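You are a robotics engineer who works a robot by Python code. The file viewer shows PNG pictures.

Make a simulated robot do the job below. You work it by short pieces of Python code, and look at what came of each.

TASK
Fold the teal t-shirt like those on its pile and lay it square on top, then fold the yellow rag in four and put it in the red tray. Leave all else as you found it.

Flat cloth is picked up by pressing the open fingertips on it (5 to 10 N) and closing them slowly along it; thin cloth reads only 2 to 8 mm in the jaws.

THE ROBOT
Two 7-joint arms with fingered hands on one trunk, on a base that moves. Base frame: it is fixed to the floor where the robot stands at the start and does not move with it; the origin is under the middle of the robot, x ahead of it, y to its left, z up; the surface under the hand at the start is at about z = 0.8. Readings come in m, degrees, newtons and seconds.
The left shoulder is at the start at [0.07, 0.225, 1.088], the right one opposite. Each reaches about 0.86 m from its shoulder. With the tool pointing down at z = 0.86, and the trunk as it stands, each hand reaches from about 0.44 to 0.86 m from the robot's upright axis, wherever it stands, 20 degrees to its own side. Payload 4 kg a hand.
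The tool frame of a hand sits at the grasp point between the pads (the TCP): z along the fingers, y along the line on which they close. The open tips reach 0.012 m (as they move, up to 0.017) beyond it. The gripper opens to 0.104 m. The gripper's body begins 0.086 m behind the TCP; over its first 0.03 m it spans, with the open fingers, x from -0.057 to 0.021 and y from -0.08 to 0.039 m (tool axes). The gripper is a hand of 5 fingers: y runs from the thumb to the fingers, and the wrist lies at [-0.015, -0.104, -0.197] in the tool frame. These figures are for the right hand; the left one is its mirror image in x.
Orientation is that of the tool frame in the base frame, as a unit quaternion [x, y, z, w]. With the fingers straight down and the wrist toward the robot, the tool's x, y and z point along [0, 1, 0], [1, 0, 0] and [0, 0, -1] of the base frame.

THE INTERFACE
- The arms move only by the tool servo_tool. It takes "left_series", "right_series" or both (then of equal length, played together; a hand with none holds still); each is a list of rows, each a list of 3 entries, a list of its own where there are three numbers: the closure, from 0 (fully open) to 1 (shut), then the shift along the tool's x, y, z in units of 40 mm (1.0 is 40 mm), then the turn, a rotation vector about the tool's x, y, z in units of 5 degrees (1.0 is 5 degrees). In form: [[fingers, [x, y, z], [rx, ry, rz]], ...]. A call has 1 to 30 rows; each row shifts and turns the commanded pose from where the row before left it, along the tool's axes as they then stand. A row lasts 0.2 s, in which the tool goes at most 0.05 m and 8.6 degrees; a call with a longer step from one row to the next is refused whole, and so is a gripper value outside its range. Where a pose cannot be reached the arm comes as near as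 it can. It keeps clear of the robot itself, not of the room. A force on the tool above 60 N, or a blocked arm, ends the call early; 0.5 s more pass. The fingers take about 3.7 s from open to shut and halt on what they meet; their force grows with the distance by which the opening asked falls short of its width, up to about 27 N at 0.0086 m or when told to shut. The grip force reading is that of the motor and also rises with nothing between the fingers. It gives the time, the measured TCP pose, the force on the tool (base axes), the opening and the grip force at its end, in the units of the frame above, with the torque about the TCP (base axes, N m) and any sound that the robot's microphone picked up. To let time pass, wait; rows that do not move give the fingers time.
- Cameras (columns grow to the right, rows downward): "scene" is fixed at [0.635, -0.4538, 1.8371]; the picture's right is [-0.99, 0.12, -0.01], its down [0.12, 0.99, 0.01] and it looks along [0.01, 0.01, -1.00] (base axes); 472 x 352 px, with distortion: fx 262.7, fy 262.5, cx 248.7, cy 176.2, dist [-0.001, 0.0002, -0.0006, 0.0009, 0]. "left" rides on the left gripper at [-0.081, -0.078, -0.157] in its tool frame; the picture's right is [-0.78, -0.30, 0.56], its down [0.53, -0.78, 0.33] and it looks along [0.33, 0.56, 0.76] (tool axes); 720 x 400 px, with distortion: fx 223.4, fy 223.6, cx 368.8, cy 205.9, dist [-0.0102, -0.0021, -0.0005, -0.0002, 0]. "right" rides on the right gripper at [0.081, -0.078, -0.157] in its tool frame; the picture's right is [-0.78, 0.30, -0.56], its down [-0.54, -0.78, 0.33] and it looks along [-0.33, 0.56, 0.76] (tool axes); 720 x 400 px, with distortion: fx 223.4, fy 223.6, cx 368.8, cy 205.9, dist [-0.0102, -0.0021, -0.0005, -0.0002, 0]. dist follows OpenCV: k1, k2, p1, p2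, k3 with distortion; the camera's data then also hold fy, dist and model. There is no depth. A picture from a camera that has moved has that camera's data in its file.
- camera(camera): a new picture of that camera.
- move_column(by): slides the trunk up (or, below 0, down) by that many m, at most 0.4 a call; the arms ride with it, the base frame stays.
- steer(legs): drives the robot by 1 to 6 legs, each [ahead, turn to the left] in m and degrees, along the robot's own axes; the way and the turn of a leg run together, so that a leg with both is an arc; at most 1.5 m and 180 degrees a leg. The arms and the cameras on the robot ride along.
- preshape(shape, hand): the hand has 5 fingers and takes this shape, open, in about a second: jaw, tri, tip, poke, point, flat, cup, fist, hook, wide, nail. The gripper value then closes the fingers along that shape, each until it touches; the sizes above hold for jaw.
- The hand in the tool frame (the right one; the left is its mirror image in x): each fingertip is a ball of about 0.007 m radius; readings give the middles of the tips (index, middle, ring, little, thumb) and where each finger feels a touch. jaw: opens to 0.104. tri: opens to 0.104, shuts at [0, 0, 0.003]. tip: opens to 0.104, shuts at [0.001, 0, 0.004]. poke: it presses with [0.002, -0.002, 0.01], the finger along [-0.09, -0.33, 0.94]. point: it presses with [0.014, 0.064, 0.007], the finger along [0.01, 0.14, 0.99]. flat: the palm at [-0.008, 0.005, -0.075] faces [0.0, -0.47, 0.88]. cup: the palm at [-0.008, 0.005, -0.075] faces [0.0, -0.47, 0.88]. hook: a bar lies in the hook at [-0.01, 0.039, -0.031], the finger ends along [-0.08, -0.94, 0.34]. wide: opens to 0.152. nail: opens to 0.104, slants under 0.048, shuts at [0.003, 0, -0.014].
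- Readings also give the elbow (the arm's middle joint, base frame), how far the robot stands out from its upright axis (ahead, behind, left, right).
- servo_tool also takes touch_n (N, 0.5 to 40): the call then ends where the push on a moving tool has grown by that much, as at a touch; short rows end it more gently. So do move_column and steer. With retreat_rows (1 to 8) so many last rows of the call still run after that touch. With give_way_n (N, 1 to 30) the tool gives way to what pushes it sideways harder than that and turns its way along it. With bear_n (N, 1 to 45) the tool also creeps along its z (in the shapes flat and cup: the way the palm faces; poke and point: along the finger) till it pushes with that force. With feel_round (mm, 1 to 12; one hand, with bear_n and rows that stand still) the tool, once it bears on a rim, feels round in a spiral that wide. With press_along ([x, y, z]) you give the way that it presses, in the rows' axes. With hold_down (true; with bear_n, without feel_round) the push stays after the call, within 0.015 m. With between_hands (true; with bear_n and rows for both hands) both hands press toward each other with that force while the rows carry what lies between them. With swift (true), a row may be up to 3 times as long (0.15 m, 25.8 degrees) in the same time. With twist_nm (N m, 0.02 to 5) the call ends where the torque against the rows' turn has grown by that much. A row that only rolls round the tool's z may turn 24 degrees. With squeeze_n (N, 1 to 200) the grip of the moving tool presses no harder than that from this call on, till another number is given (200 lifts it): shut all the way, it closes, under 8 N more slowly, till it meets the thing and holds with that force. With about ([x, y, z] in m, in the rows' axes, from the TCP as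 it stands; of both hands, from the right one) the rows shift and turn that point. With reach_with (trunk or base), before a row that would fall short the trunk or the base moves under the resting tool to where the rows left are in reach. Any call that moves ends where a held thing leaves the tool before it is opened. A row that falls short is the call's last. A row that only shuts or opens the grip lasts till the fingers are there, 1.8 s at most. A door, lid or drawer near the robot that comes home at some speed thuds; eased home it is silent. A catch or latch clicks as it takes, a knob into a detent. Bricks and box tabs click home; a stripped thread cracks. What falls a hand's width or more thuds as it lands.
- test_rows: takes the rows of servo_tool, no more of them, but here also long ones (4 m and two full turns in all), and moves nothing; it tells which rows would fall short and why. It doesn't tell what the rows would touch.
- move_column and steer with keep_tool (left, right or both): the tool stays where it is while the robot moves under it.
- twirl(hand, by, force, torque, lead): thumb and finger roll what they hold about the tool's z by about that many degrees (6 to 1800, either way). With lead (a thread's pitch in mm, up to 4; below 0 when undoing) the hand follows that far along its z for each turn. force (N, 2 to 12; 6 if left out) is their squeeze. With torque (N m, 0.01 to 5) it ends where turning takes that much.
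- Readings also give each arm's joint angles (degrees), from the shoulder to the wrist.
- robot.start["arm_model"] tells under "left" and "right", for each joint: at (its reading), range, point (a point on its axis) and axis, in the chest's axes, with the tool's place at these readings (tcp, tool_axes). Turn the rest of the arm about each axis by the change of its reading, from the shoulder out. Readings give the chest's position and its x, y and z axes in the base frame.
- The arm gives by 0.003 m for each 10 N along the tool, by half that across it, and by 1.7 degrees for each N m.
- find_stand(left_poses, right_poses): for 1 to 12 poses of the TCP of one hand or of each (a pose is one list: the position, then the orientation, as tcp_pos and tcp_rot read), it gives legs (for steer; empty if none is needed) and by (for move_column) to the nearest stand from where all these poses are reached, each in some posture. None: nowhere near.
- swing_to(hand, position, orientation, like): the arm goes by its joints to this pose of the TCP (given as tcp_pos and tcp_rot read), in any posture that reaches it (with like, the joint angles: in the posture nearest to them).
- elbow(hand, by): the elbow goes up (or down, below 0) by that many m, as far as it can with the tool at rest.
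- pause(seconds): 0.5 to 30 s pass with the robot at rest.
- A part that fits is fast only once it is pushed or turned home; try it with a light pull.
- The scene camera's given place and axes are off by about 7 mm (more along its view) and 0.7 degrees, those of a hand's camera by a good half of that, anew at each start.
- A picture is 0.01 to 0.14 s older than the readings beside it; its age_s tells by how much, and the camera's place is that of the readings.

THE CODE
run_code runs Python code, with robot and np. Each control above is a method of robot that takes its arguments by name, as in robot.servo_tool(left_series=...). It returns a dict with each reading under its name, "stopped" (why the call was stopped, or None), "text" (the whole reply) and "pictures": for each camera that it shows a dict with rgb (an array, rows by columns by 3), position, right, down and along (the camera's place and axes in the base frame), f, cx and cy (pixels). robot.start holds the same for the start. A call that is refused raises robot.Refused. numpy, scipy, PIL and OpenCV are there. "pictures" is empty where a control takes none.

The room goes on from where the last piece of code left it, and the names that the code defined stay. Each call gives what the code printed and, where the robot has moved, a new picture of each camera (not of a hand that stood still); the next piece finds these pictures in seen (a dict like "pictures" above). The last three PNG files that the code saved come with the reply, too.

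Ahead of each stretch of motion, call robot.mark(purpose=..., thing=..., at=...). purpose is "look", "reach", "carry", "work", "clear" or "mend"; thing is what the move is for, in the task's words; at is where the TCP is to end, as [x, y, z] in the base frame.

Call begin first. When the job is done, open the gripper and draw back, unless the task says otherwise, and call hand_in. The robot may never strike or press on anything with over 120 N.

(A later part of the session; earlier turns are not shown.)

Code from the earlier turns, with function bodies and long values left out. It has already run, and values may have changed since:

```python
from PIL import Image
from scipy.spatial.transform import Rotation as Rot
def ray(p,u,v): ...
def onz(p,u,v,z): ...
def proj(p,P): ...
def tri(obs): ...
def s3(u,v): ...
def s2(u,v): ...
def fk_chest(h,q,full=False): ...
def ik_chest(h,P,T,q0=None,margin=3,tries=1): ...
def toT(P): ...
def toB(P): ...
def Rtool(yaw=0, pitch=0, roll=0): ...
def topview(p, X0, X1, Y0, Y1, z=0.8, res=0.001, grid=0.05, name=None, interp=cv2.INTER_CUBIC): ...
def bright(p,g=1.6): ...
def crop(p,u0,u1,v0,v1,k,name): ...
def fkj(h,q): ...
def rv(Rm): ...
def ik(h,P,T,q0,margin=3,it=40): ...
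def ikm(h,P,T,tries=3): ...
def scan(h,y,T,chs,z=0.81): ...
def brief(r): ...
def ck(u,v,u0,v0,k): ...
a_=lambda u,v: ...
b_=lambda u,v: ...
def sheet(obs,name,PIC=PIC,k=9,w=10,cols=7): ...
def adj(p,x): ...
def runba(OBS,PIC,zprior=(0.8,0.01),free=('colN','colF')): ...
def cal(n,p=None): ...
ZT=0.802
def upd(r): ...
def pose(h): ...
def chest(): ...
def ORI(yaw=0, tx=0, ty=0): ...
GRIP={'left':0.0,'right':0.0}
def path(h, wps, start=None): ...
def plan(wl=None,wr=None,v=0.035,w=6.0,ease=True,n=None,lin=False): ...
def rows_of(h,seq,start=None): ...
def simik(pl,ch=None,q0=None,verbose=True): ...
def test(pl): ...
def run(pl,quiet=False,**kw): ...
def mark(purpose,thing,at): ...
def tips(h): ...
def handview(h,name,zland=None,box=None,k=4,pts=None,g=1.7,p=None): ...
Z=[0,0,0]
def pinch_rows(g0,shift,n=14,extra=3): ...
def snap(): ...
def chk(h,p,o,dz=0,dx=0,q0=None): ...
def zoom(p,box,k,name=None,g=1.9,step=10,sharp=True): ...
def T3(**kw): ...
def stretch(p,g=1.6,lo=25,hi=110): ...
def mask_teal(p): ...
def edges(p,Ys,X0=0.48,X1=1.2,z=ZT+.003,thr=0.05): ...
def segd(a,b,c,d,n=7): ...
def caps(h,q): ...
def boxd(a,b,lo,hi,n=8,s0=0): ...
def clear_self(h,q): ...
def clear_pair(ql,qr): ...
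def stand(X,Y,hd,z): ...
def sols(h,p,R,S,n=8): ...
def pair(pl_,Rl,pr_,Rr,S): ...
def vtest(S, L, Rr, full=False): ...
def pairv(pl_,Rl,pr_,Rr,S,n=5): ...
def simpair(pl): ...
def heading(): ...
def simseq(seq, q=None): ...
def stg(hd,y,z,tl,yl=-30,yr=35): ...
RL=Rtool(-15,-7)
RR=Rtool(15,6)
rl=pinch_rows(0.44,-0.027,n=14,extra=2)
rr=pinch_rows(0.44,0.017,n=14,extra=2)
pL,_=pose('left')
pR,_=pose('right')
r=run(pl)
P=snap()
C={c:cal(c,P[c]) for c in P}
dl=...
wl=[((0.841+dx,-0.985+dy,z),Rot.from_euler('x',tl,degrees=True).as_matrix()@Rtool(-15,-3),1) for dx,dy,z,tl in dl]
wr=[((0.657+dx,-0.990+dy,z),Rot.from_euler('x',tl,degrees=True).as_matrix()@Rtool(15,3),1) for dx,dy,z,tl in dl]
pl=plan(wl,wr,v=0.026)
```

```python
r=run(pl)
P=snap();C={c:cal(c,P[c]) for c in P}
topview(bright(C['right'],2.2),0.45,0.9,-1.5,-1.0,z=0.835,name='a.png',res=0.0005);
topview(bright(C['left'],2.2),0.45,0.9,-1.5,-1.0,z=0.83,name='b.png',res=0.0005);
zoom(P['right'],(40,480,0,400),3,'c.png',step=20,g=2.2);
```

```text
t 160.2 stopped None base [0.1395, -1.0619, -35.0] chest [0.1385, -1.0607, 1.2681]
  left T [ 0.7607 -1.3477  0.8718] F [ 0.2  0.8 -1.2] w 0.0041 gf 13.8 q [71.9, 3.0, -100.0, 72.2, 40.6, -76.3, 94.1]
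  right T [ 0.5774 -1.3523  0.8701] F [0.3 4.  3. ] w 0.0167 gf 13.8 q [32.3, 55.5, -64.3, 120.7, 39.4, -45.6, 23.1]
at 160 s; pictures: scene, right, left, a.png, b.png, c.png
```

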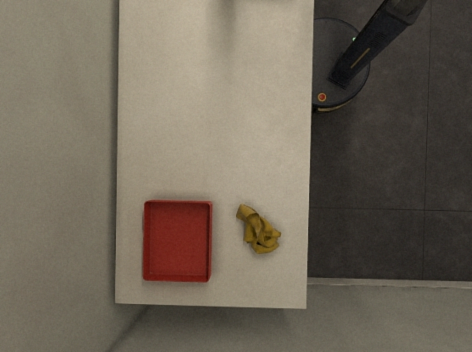

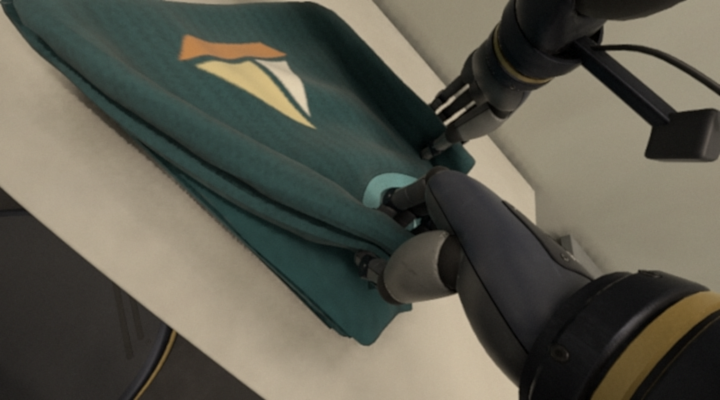

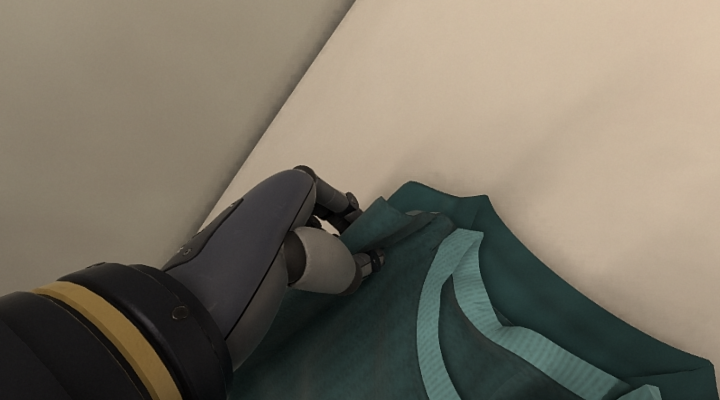

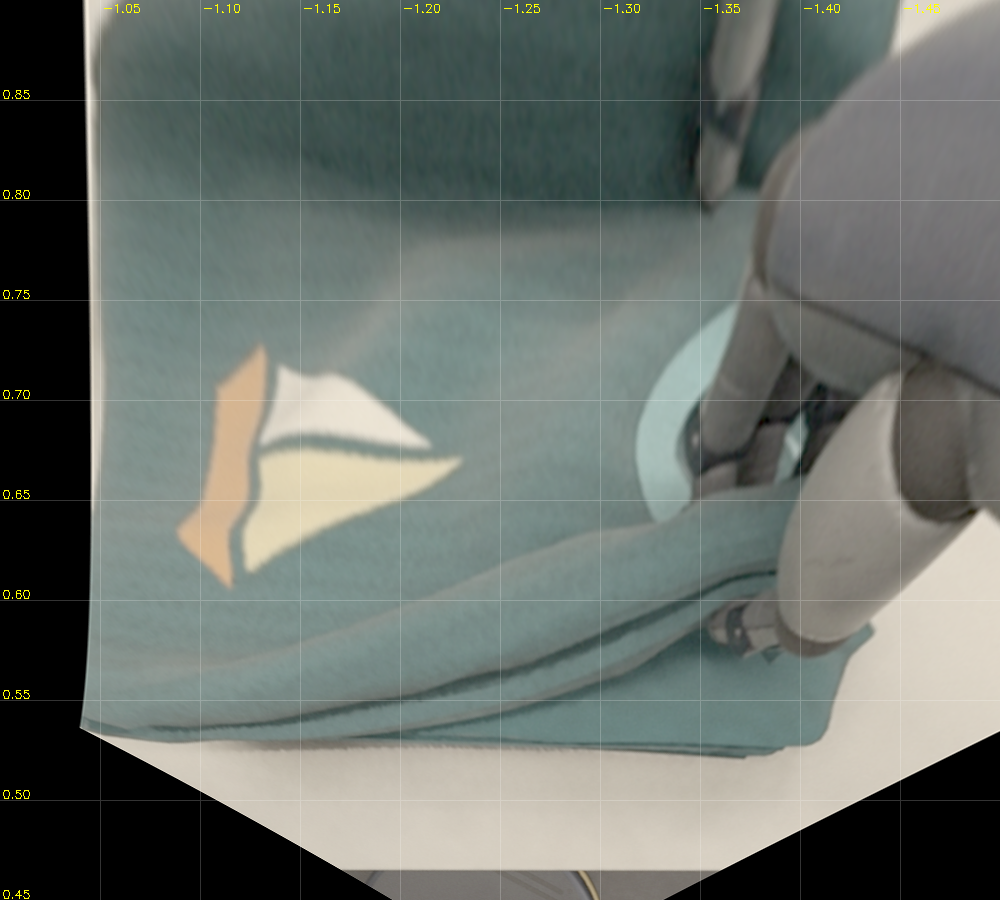

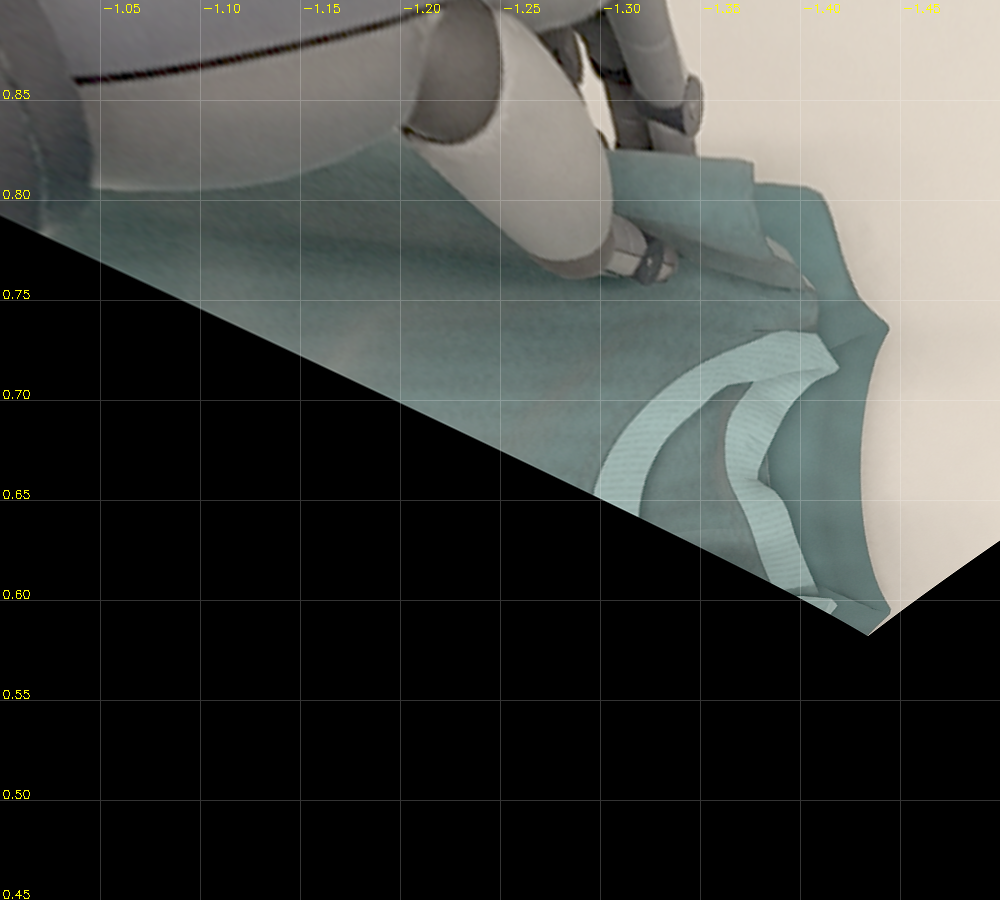

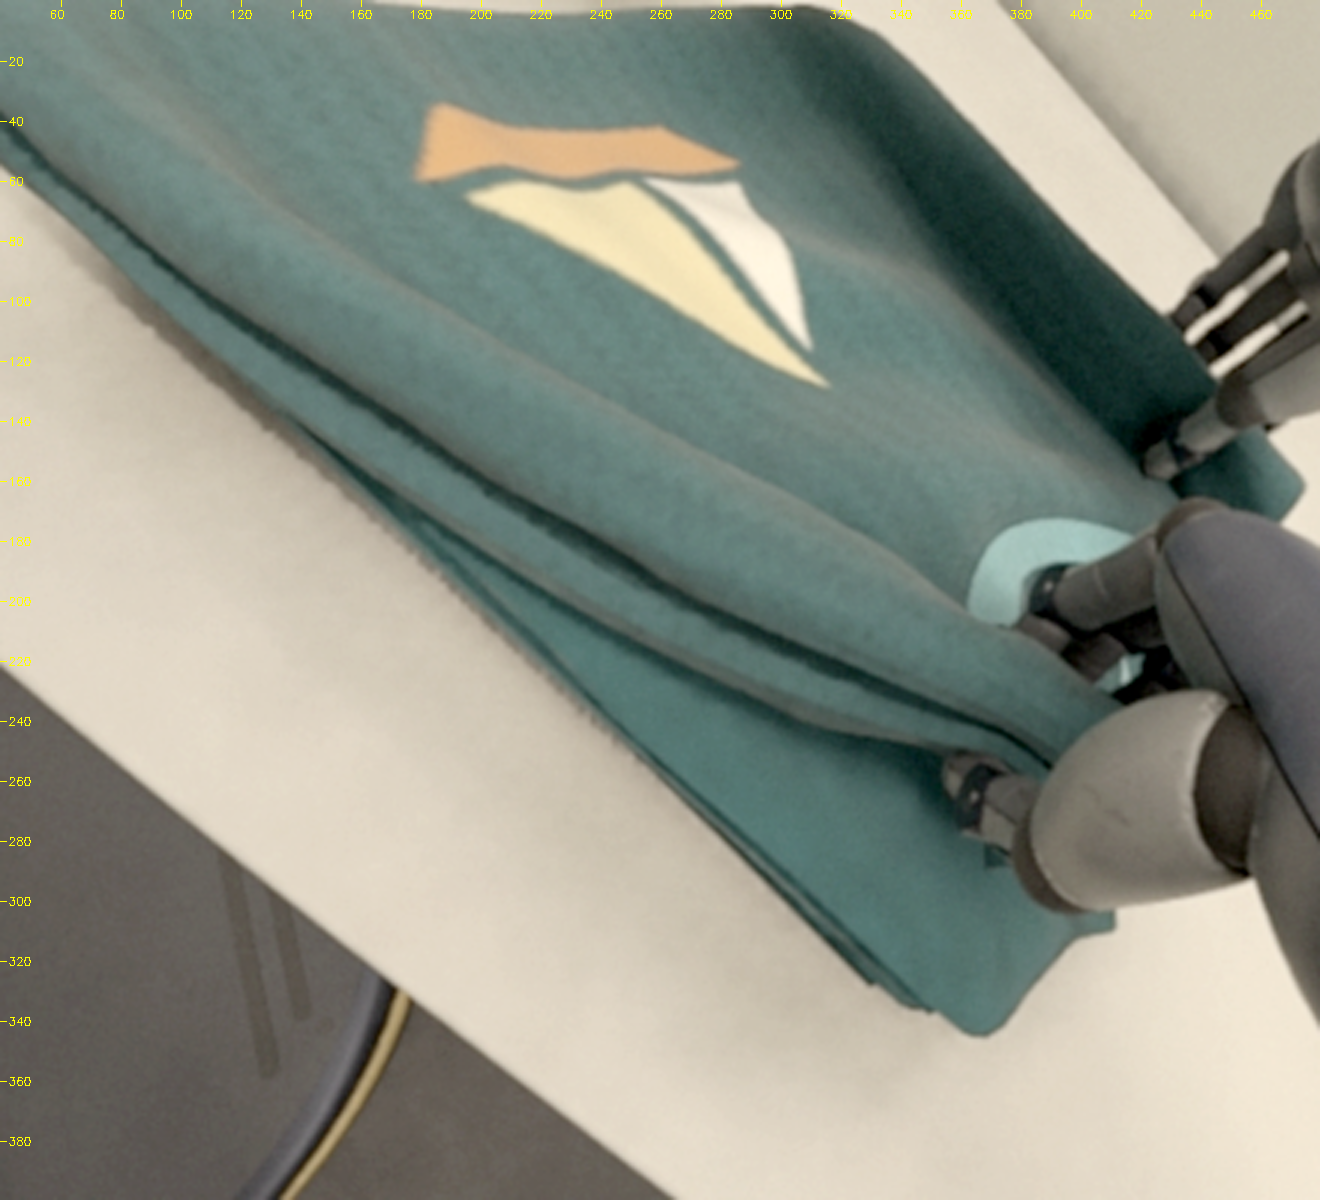

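```python
mark("carry","teal t-shirt",[0.764,-1.370,0.849])
wl=[((0.763,-1.364,0.86),Rtool(-15,-4),1),((0.764,-1.370,0.849),Rtool(-15,-5),1)]
wr=[((0.579,-1.368,0.86),Rtool(15,4),1),((0.579,-1.374,0.849),Rtool(15,5),1)]
pl=plan(wl,wr,v=0.01);r=run(pl)
mark("clear","teal t-shirt",[0.80,-1.378,0.85])
yL=Rtool(-15)[:,1];yR=Rtool(15)[:,1];pL,_=pose('left');pR,_=pose('right');pL[2]=pR[2]=0.848
wl=[(pL+yL*0.002,Rtool(-15,-5),0.88),(pL+yL*0.036,Rtool(-15,-4),0.44)]
wr=[(pR-yR*0.001,Rtool(15,5),0.84),(pR-yR*0.026,Rtool(15,4),0.44)]
pl=plan(wl,wr,v=0.006);simik(pl);r=run(pl)
P=snap();C={c:cal(c,P[c]) for c in P}
zoom(P['left'],(280,720,100,400),3,'a.png',step=20,g=2.2);zoom(P['right'],(0,520,0,400),2,'c.png',step=20,g=2.2);
```

```text
t 161.6 stopped None base [0.1395, -1.0619, -35.0] chest [0.1366, -1.0572, 1.2685]
  left T [ 0.7635 -1.3673  0.8552] F [-0.6  5.7  8.8] w 0.0041 gf 13.1 q [69.6, -0.8, -98.6, 63.0, 41.5, -71.3, 90.7]
  right T [ 0.5793 -1.3702  0.8551] F [0.6 7.7 8. ] w 0.0169 gf 14.0 q [30.1, 56.6, -64.2, 117.5, 36.4, -39.7, 21.5]
left n 13 max err mm 0.2 at 9 q [ 69.  -4. -98.  53.  42. -66.  85.] elbow [ 0.6831 -1.0456  1.15  ]
right n 13 max err mm 0.0 at 9 q [ 28.  60. -65. 119.  36. -39.  22.] elbow [ 0.173  -1.5525  1.1148]
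t 164.8 stopped None base [0.1395, -1.0619, -35.0] chest [0.135, -1.0577, 1.2693]
  left T [ 0.7955 -1.3789  0.8509] F [-1.6  1.3 10.8] w 0.0619 gf 8.3 q [67.0, -3.3, -93.0, 52.4, 39.5, -67.4, 82.3]
  right T [ 0.5538 -1.3777  0.8523] F [-5.2  2.5 16.3] w 0.0646 gf 0.0 q [27.5, 60.5, -64.0, 119.8, 35.2, -37.3, 22.0]
at 165 s; pictures: scene, right, left, a.png, c.png
```

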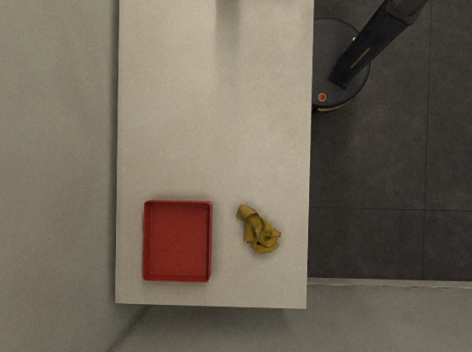

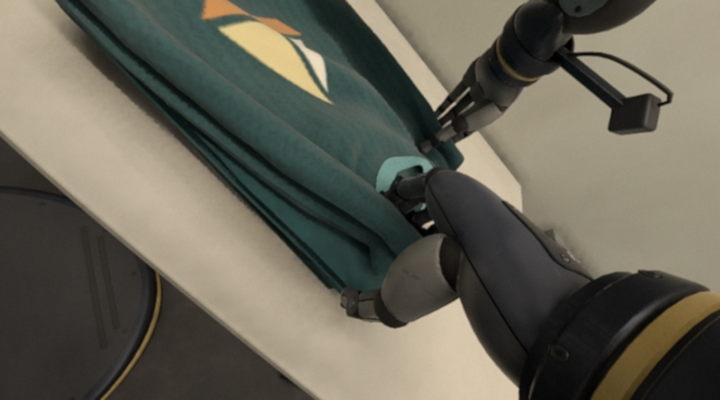

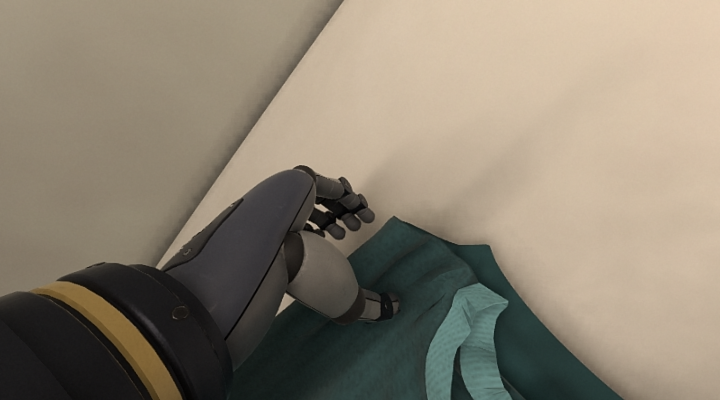

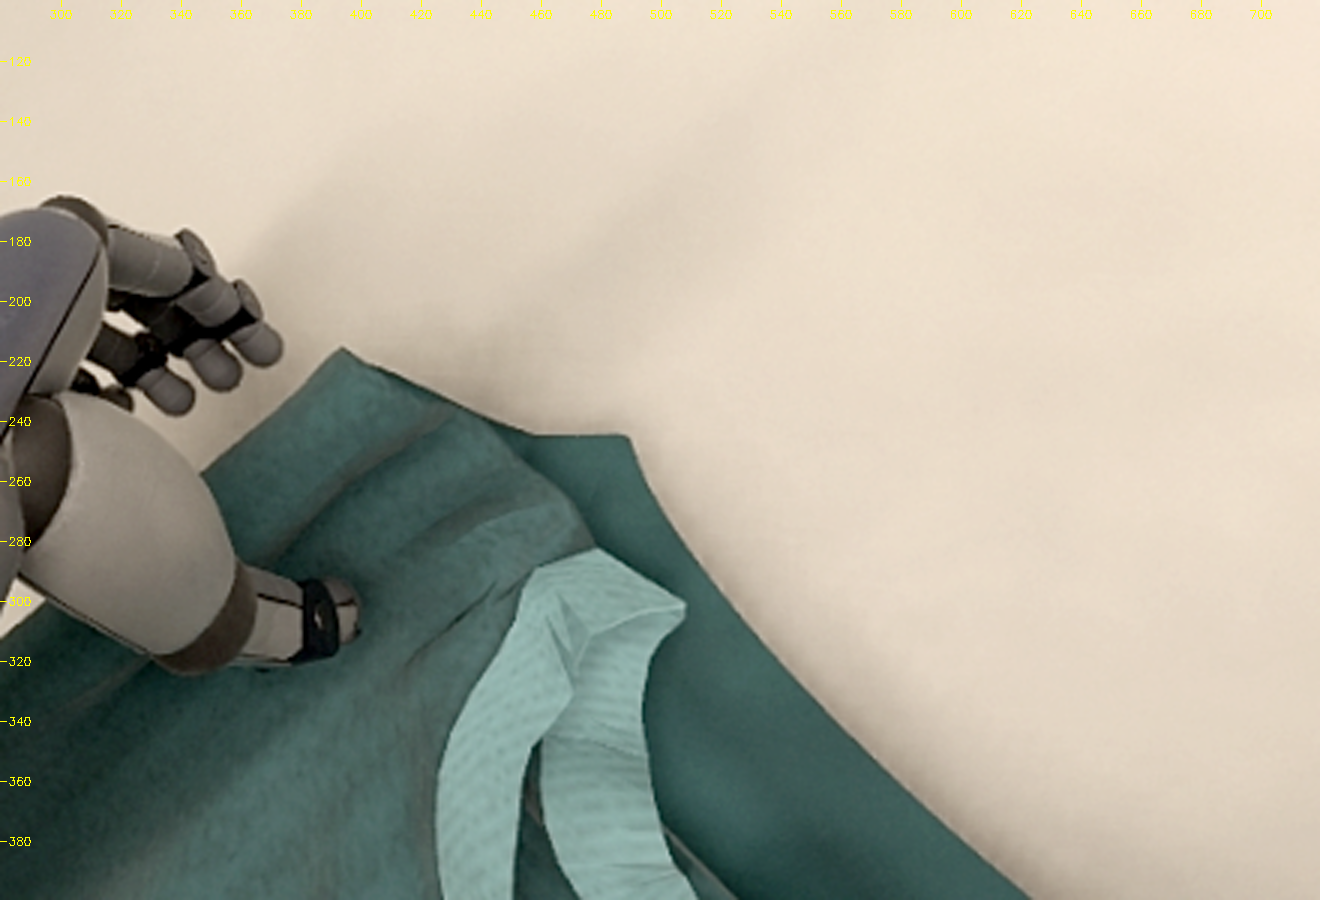

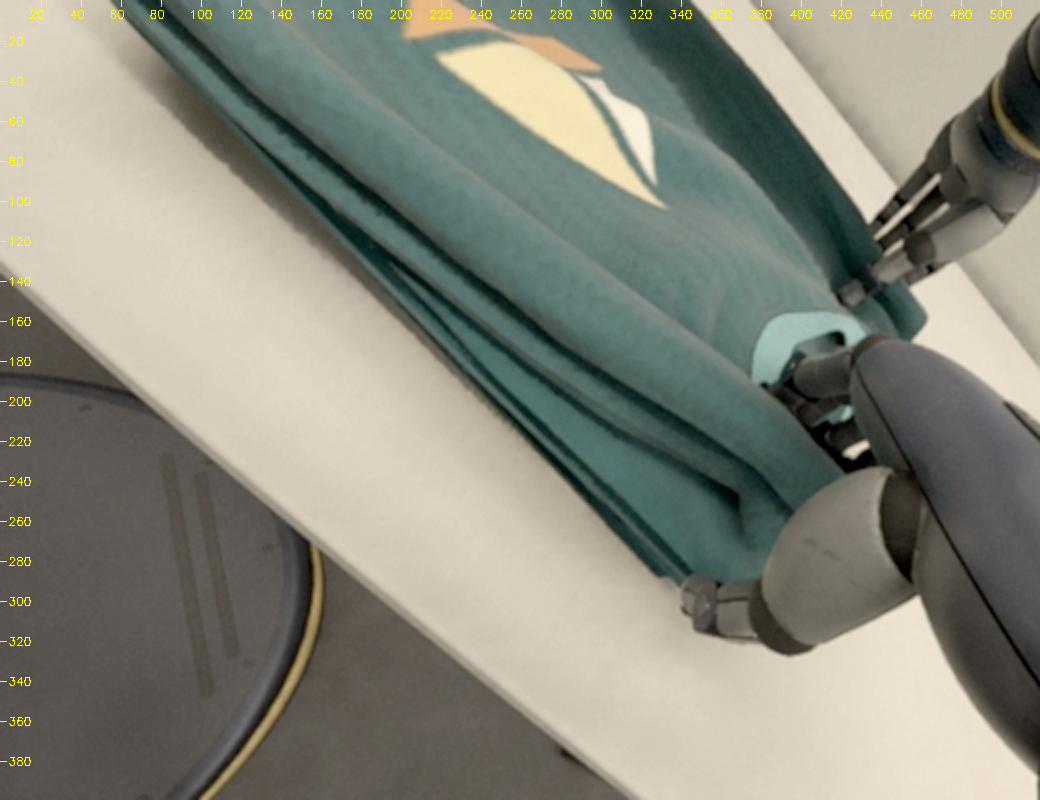

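```python
mark("clear","teal t-shirt",[0.80,-1.375,0.95])
pL,RL_=pose('left');pR,RR_=pose('right')
wl=[(pL+[0.002,0,0.035],RL_,0.44),((0.805,-1.372,0.955),ORI(-10,0,5),0.5)]
wr=[(pR+[-0.002,0,0.035],RR_,0.44),((0.56,-1.372,0.955),ORI(20,0,0),0.5)]
pl=plan(wl,wr,v=0.02);simik(pl);r=run(pl)
P=snap();C={c:cal(c,P[c]) for c in P}
topview(bright(C['right'],2.2),0.45,0.9,-1.5,-1.0,z=0.845,name='a.png',res=0.0005);
topview(bright(C['left'],2.2),0.45,0.9,-1.5,-1.0,z=0.84,name='b.png',res=0.0005);
zoom(P['right'],(80,500,40,400),3,'c.png',step=20,g=2.2);
```

```text
left n 8 max err mm 0.2 at 2 q [ 77.  -3. -91.  61.  42. -84.  85.] elbow [ 0.6965 -1.0484  1.1942]
right n 8 max err mm 0.2 at 1 q [ 43.  62. -62. 128.  57. -55.  15.] elbow [ 0.1955 -1.5732  1.1533]
t 167.2 stopped None base [0.1395, -1.0619, -35.0] chest [0.1387, -1.0607, 1.2688]
  left T [ 0.8069 -1.3722  0.9467] F [ 0.3 -0.2 -1.2] w 0.0527 gf 0.0 q [76.2, -2.4, -91.8, 61.5, 41.0, -84.0, 86.1]
  right T [ 0.5633 -1.3753  0.9453] F [-0.6  1.6 -0.6] w 0.0526 gf 0.0 q [44.5, 61.1, -63.2, 127.0, 56.4, -56.6, 15.8]
at 167 s; pictures: scene, right, left, a.png, b.png, c.png
```

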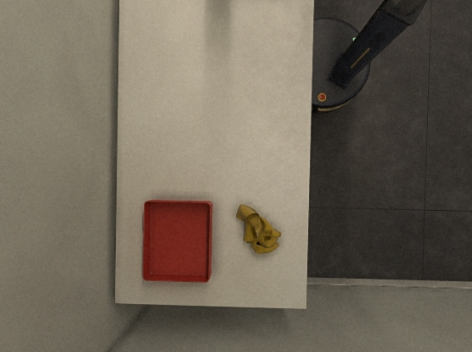

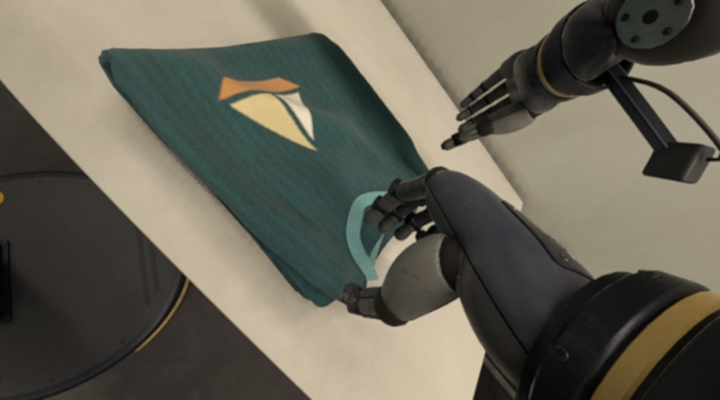

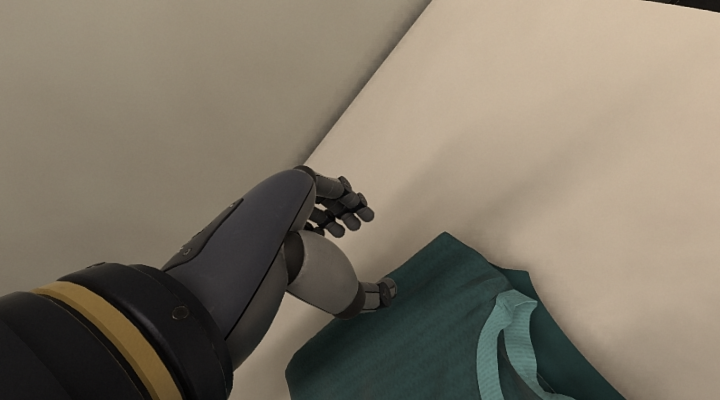

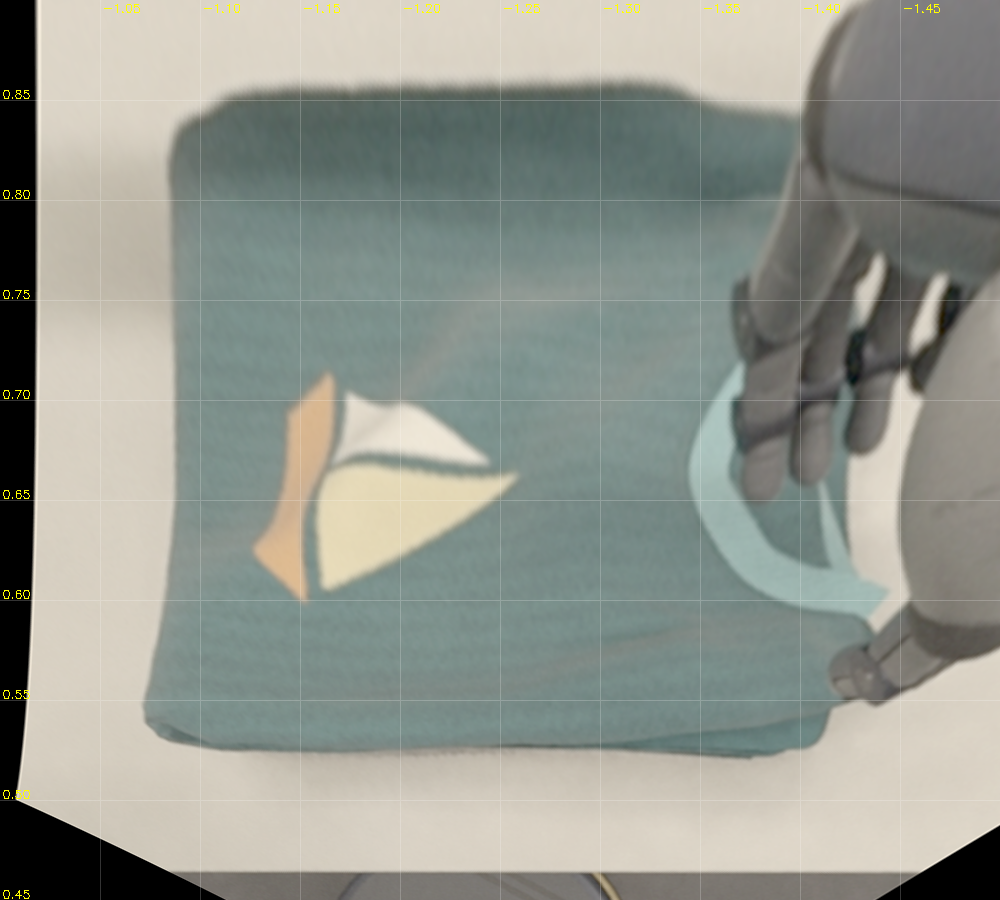

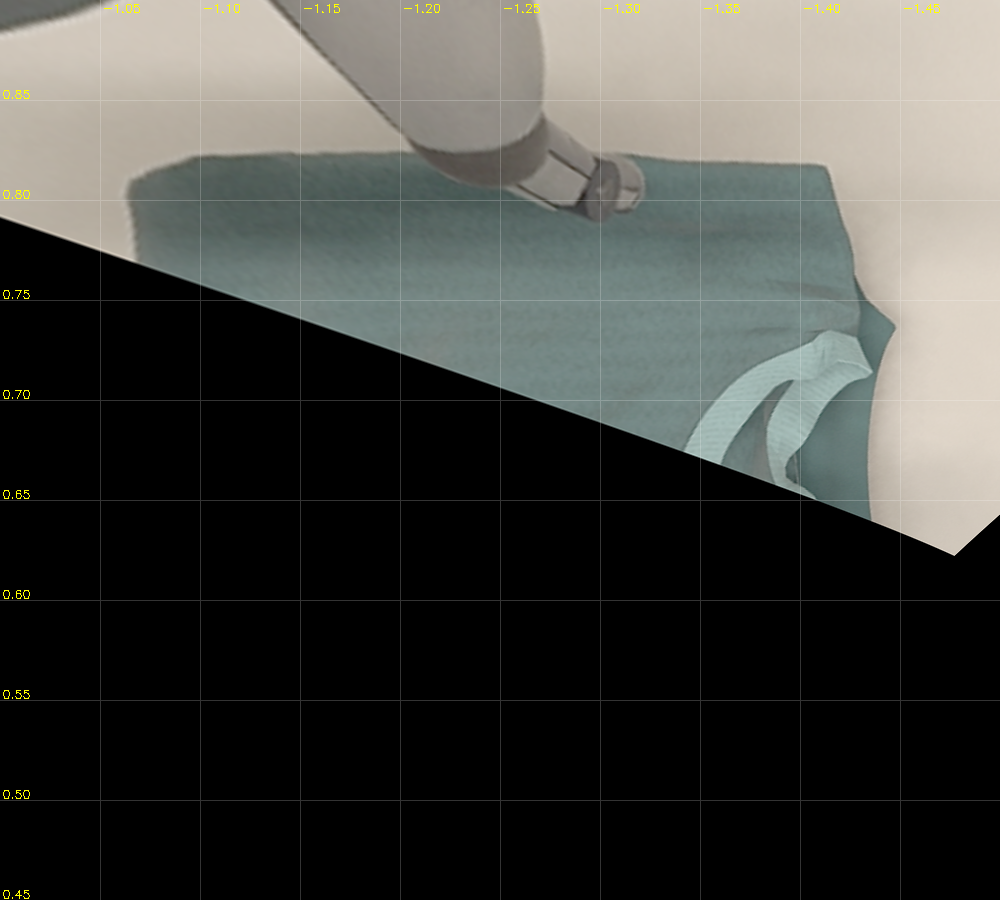

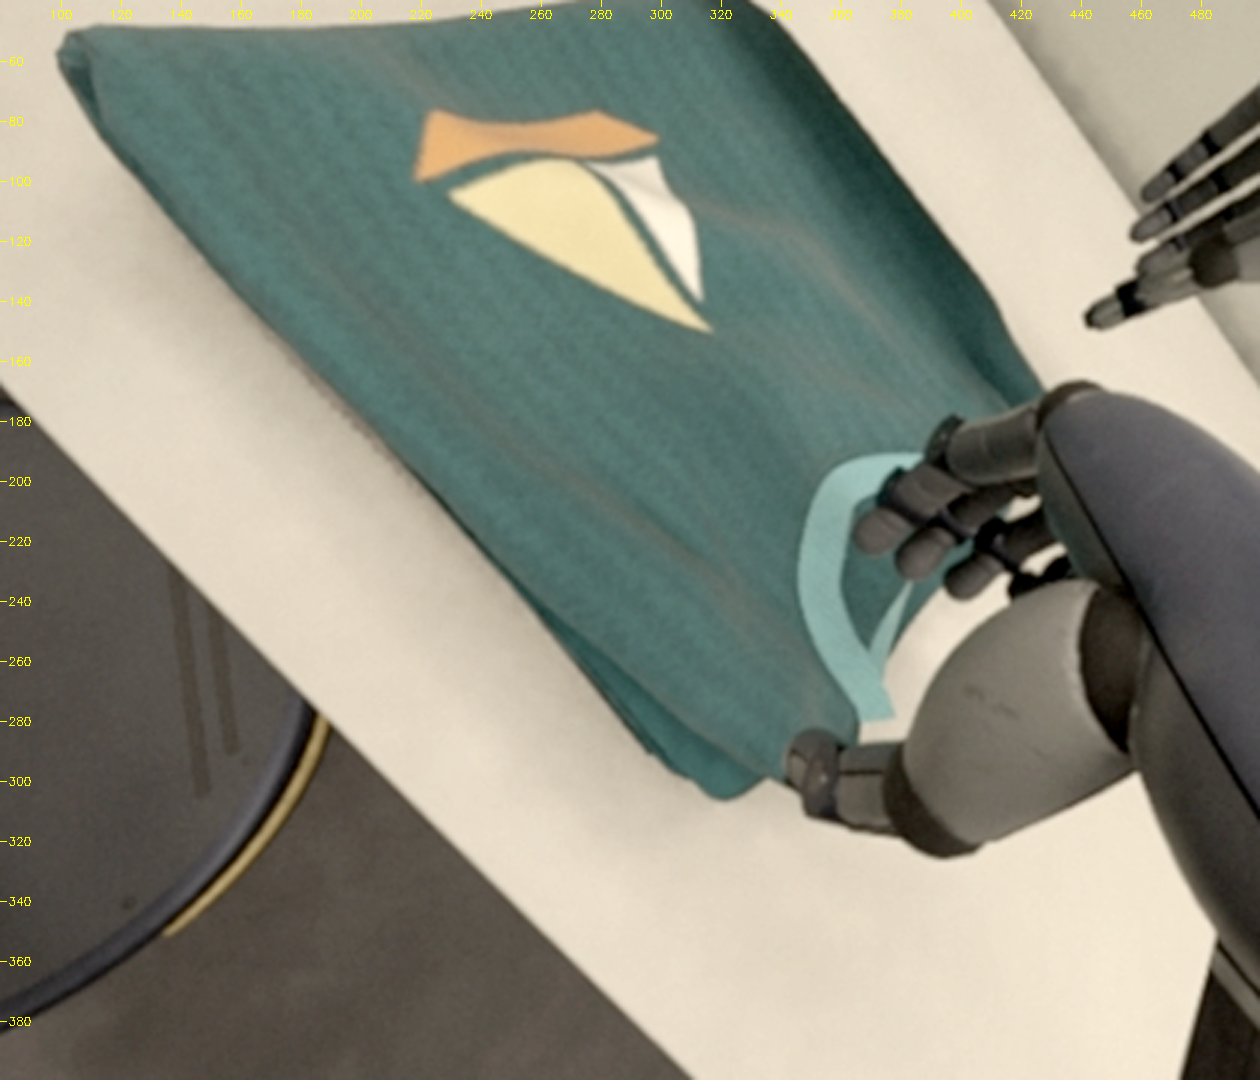

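```python
P_pile=P
def TT(*o):
    X,e=tri(list(o));return toT(X),np.round(e,4)
print('cams',toT(C['left']['position']),toT(C['right']['position']))
zoom(P['left'],(270,600,210,400),4,'a.png',g=2.4);zoom(P['right'],(270,460,20,230),5,'b.png',g=2.4)
print('far fold corner',TT((C['left'],286,370),(C['right'],318,33)))
print('front collar',TT((C['left'],477,398),(C['right'],362,194)))
# silhouette of the far edge against the table, from both cameras
for Y in (-1.12,-1.16,-1.20,-1.33,-1.36):
    rays=[]
    for c,z in (('left',0.86),('right',0.86)):
        e=edges(C[c],[Y],X0=0.7,X1=0.95,z=z)[0];o=toT(C[c]['position']);rays.append((o[[0,2]],np.array([e[2],z])-o[[0,2]]))
    s_=np.linalg.solve(np.stack([rays[0][1],-rays[1][1]],1),rays[1][0]-rays[0][0]);print(Y,rays[0][0]+s_[0]*rays[0][1])
```

```text
cams [ 0.7144 -1.4536  1.098 ] [ 0.4699 -1.3239  1.1025]
far fold corner (array([ 0.8004, -1.1044,  0.8643]), array([0.0005, 0.0005]))
front collar (array([ 0.6762, -1.3442,  0.8465]), array([0.0027, 0.0027]))
-1.12 [0.8016 0.8714]
-1.16 [0.8058 0.875 ]
-1.2 [0.8042 0.8767]
-1.33 [0.8051 0.8767]
-1.36 [0.8048 0.8705]
at 167 s; pictures: a.png, b.png
```

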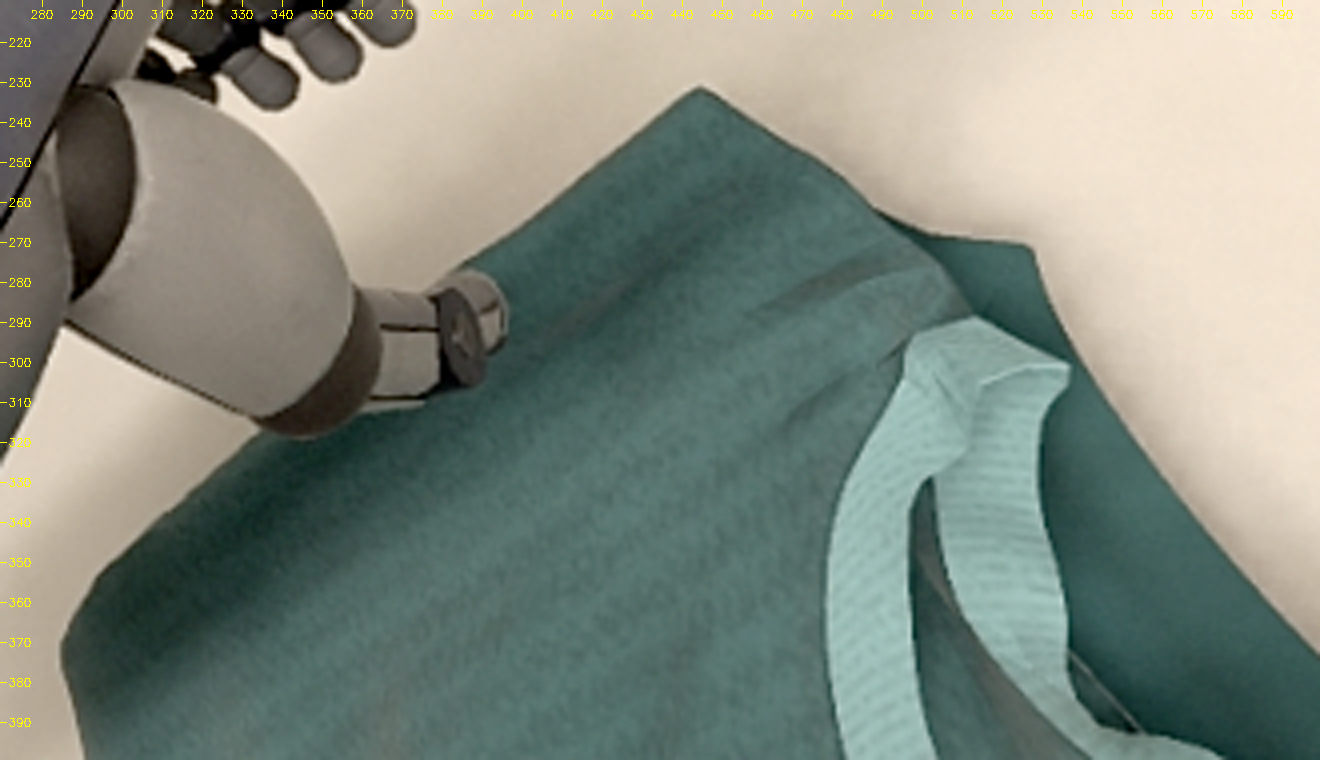

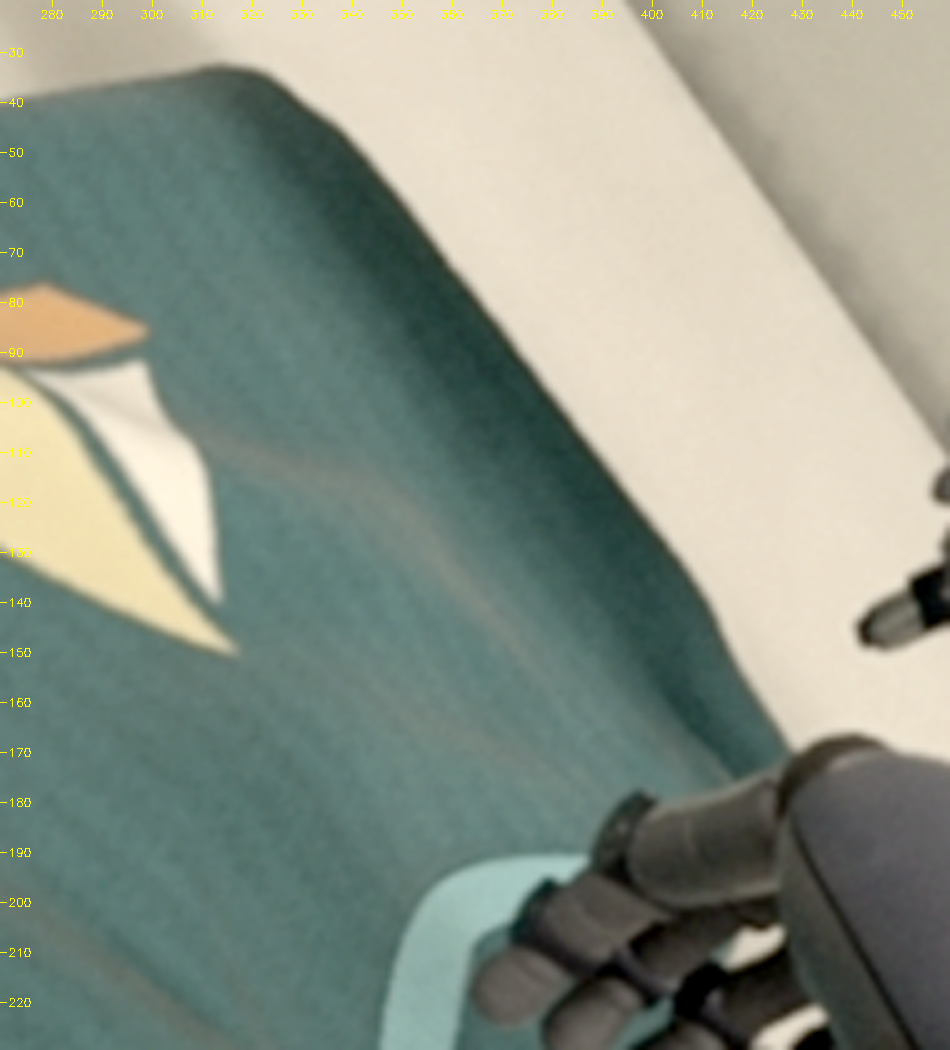

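```python
mark("work","teal t-shirt",[0.785,-1.245,0.856])
wl=[((0.795,-1.29,0.935),ORI(-55),0.2),((0.783,-1.245,0.895),ORI(-88),0.0)]
wr=[((0.555,-1.30,0.935),ORI(55),0.2),((0.548,-1.245,0.895),ORI(86),0.0)]
pl=plan(wl,wr,v=0.03,w=7);simik(pl);simpair(pl);t=test(pl)
if 'every row is in reach' in t['text']:
    r=run(pl)
    P=snap();C={c:cal(c,P[c]) for c in P}
    Image.fromarray(np.hstack([handview(h,None,k=2,p=P[h],g=2.2,box=b,zland=0.855) for h,b in (('left',(250,690,60,400)),('right',(160,600,60,400)))])).save('a.png')
```

```text
left n 14 max err mm 0.2 at 0 q [  76.   34. -102.   89.   80.  -34.   -3.] elbow [ 0.7565 -0.8502  1.1975]
right n 14 max err mm 0.2 at 1 q [ 50.  41. -76. 113.  86. -64. -52.] elbow [ 0.3106 -1.5408  1.1052]
min clearance pair/left/right [0.0738 0.0629 0.1128] [5 0 0]
every row is in reach
left fingertips at the last pose, as now bent (base frame): [[0.617, -1.363, 0.891], [0.634, -1.365, 0.891], [0.651, -1.367, 0.895], [0.664, -1.37, 0.907], [0.629, -1.297, 0.892]]
right fingertips at the last pose, as now bent (base frame): [[0.393, -1.268, 0.891], [0.41, -1.271, 0.891], [0.427, -1.274, 0.895], [0.442, -1.275, 0.907], [0.386, -1.335, 0.892]]
t 170.4 stopped None base [0.1395, -1.0619, -35.0] chest [0.1385, -1.0606, 1.269]
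  left T [ 0.7835 -1.2452  0.8942] F [ 0.5  0.8 -1.8] w 0.101 gf 0.0 q [75.9, 34.2, -101.2, 89.3, 79.5, -33.7, -2.8]
  right T [ 0.5482 -1.2447  0.8951] F [0.4 0.  2. ] w 0.1024 gf 0.1 q [49.6, 40.4, -74.9, 113.1, 86.1, -65.1, -52.0]
at 170 s; pictures: scene, right, left, a.png
```

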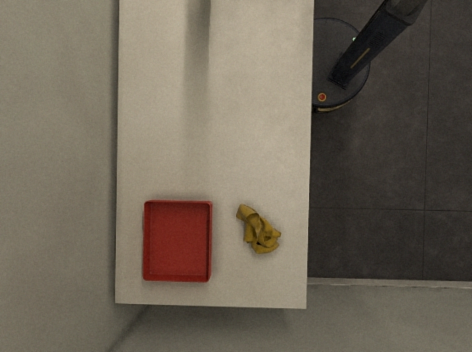

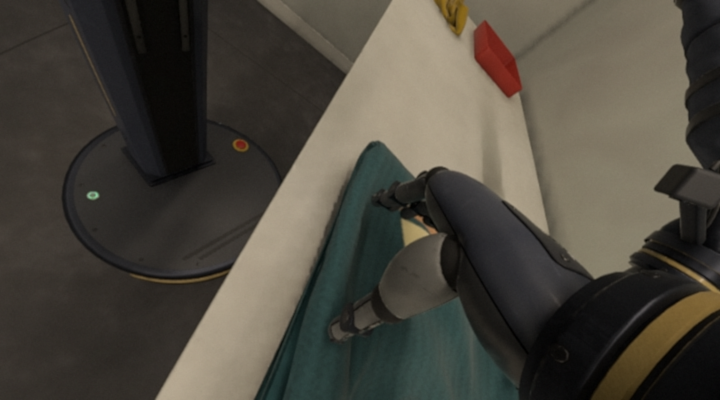

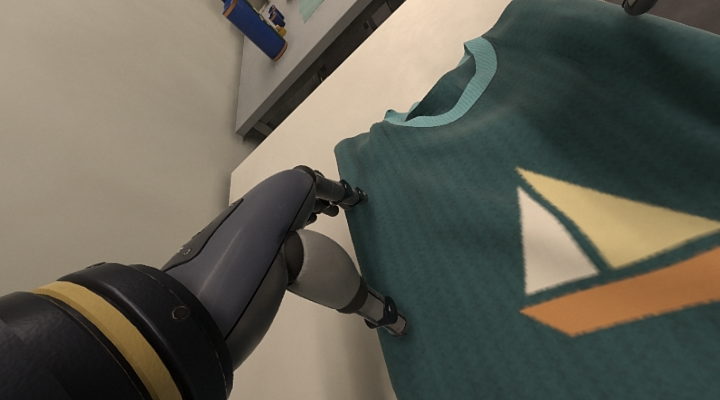

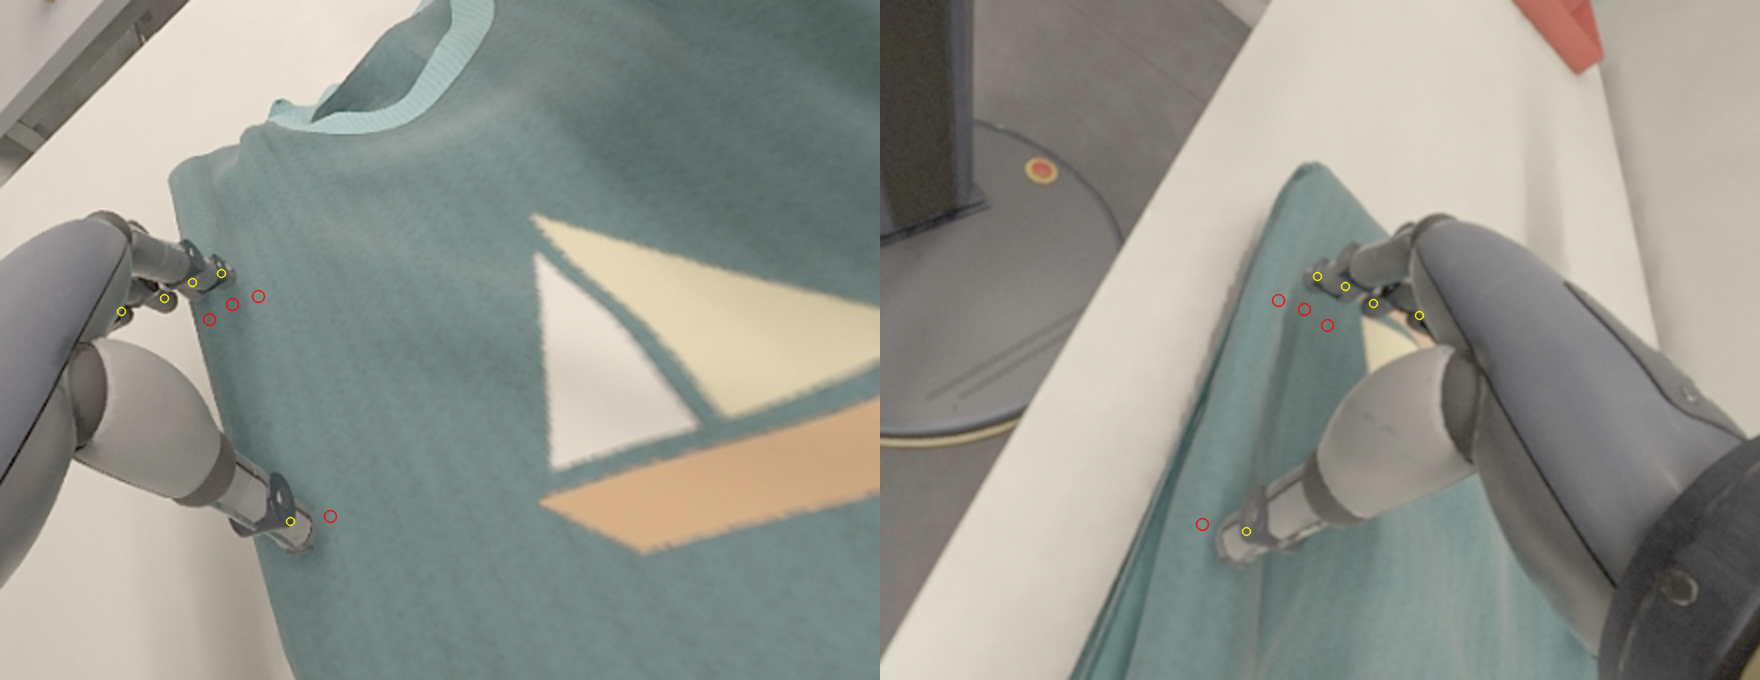

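```python
pl=plan(wl=[((0.791,-1.245,0.865),ORI(-88),0.0)],wr=[((0.547,-1.245,0.865),ORI(86),0.0)],v=0.012)
r=run(pl,quiet=True)
r=upd(robot.servo_tool(left_series=[[0.0,Z,Z]]*7,right_series=[[0.0,Z,Z]]*7,bear_n=6));brief(r)
mark("clear","teal t-shirt",[0.79,-1.22,0.97])
pl=plan(wl=[((0.791,-1.245,0.895),ORI(-86),0.0),((0.79,-1.22,0.975),ORI(-50),0.1)],wr=[((0.547,-1.245,0.895),ORI(84),0.0),((0.555,-1.30,0.975),ORI(50),0.1)],v=0.03,w=7)
simik(pl);simpair(pl);r=run(pl)
P=snap();C={c:cal(c,P[c]) for c in P}
for Y in (-1.12,-1.16,-1.20,-1.24,-1.28,-1.33,-1.36):
    rays=[]
    for c,z in (('left',0.86),('right',0.86)):
        e=edges(C[c],[Y],X0=0.7,X1=0.95,z=z)[0];o=toT(C[c]['position']);rays.append((o[[0,2]],np.array([e[2],z])-o[[0,2]]))
    print(Y,[np.round(a+b,3) for a,b in rays])
topview(bright(C['left'],2.2),0.45,0.9,-1.5,-1.0,z=0.85,name='b.png',res=0.0005);
```

```text
t 173.6 stopped None base [0.1395, -1.0619, -35.0] chest [0.1379, -1.0599, 1.2689]
  left T [ 0.7905 -1.2455  0.8572] F [0.5 0.2 4.6] w 0.095 gf 0.0 q [71.6, 32.0, -100.8, 83.1, 81.9, -31.2, -8.7]
  right T [ 0.5464 -1.2441  0.861 ] F [0.8 1.5 2.5] w 0.103 gf 0.0 q [46.7, 39.5, -76.5, 109.7, 83.6, -62.7, -54.9]
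left n 9 max err mm 0.2 at 1 q [ 81.  39. -96. 108.  48. -59.  59.] elbow [ 0.7577 -0.8246  1.2228]
right n 9 max err mm 0.2 at 7 q [ 51.  54. -66. 128.  75. -60. -12.] elbow [ 0.2491 -1.5718  1.1453]
min clearance pair/left/right [0.0975 0.1132 0.1128] [5 6 0]
t 176.0 stopped None base [0.1395, -1.0619, -35.0] chest [0.1388, -1.0604, 1.2692]
  left T [ 0.7899 -1.22    0.9715] F [ 0.3 -0.2 -1.6] w 0.0941 gf 0.0 q [79.2, 38.7, -94.6, 107.8, 46.9, -59.7, 59.1]
  right T [ 0.5556 -1.3013  0.9738] F [-0.6  3.4  1.9] w 0.094 gf 0.1 q [50.2, 54.3, -64.9, 127.8, 74.6, -60.0, -12.1]
-1.12 [array([0.807, 0.86 ]), array([0.812, 0.86 ])]
-1.16 [array([0.792, 0.86 ]), array([0.822, 0.86 ])]
-1.2 [array([0.813, 0.86 ]), array([ nan, 0.86])]
-1.24 [array([0.813, 0.86 ]), array([ nan, 0.86])]
-1.28 [array([0.814, 0.86 ]), array([0.772, 0.86 ])]
-1.33 [array([0.815, 0.86 ]), array([ nan, 0.86])]
-1.36 [array([0.814, 0.86 ]), array([ nan, 0.86])]
at 176 s; pictures: scene, right, left, b.png
```

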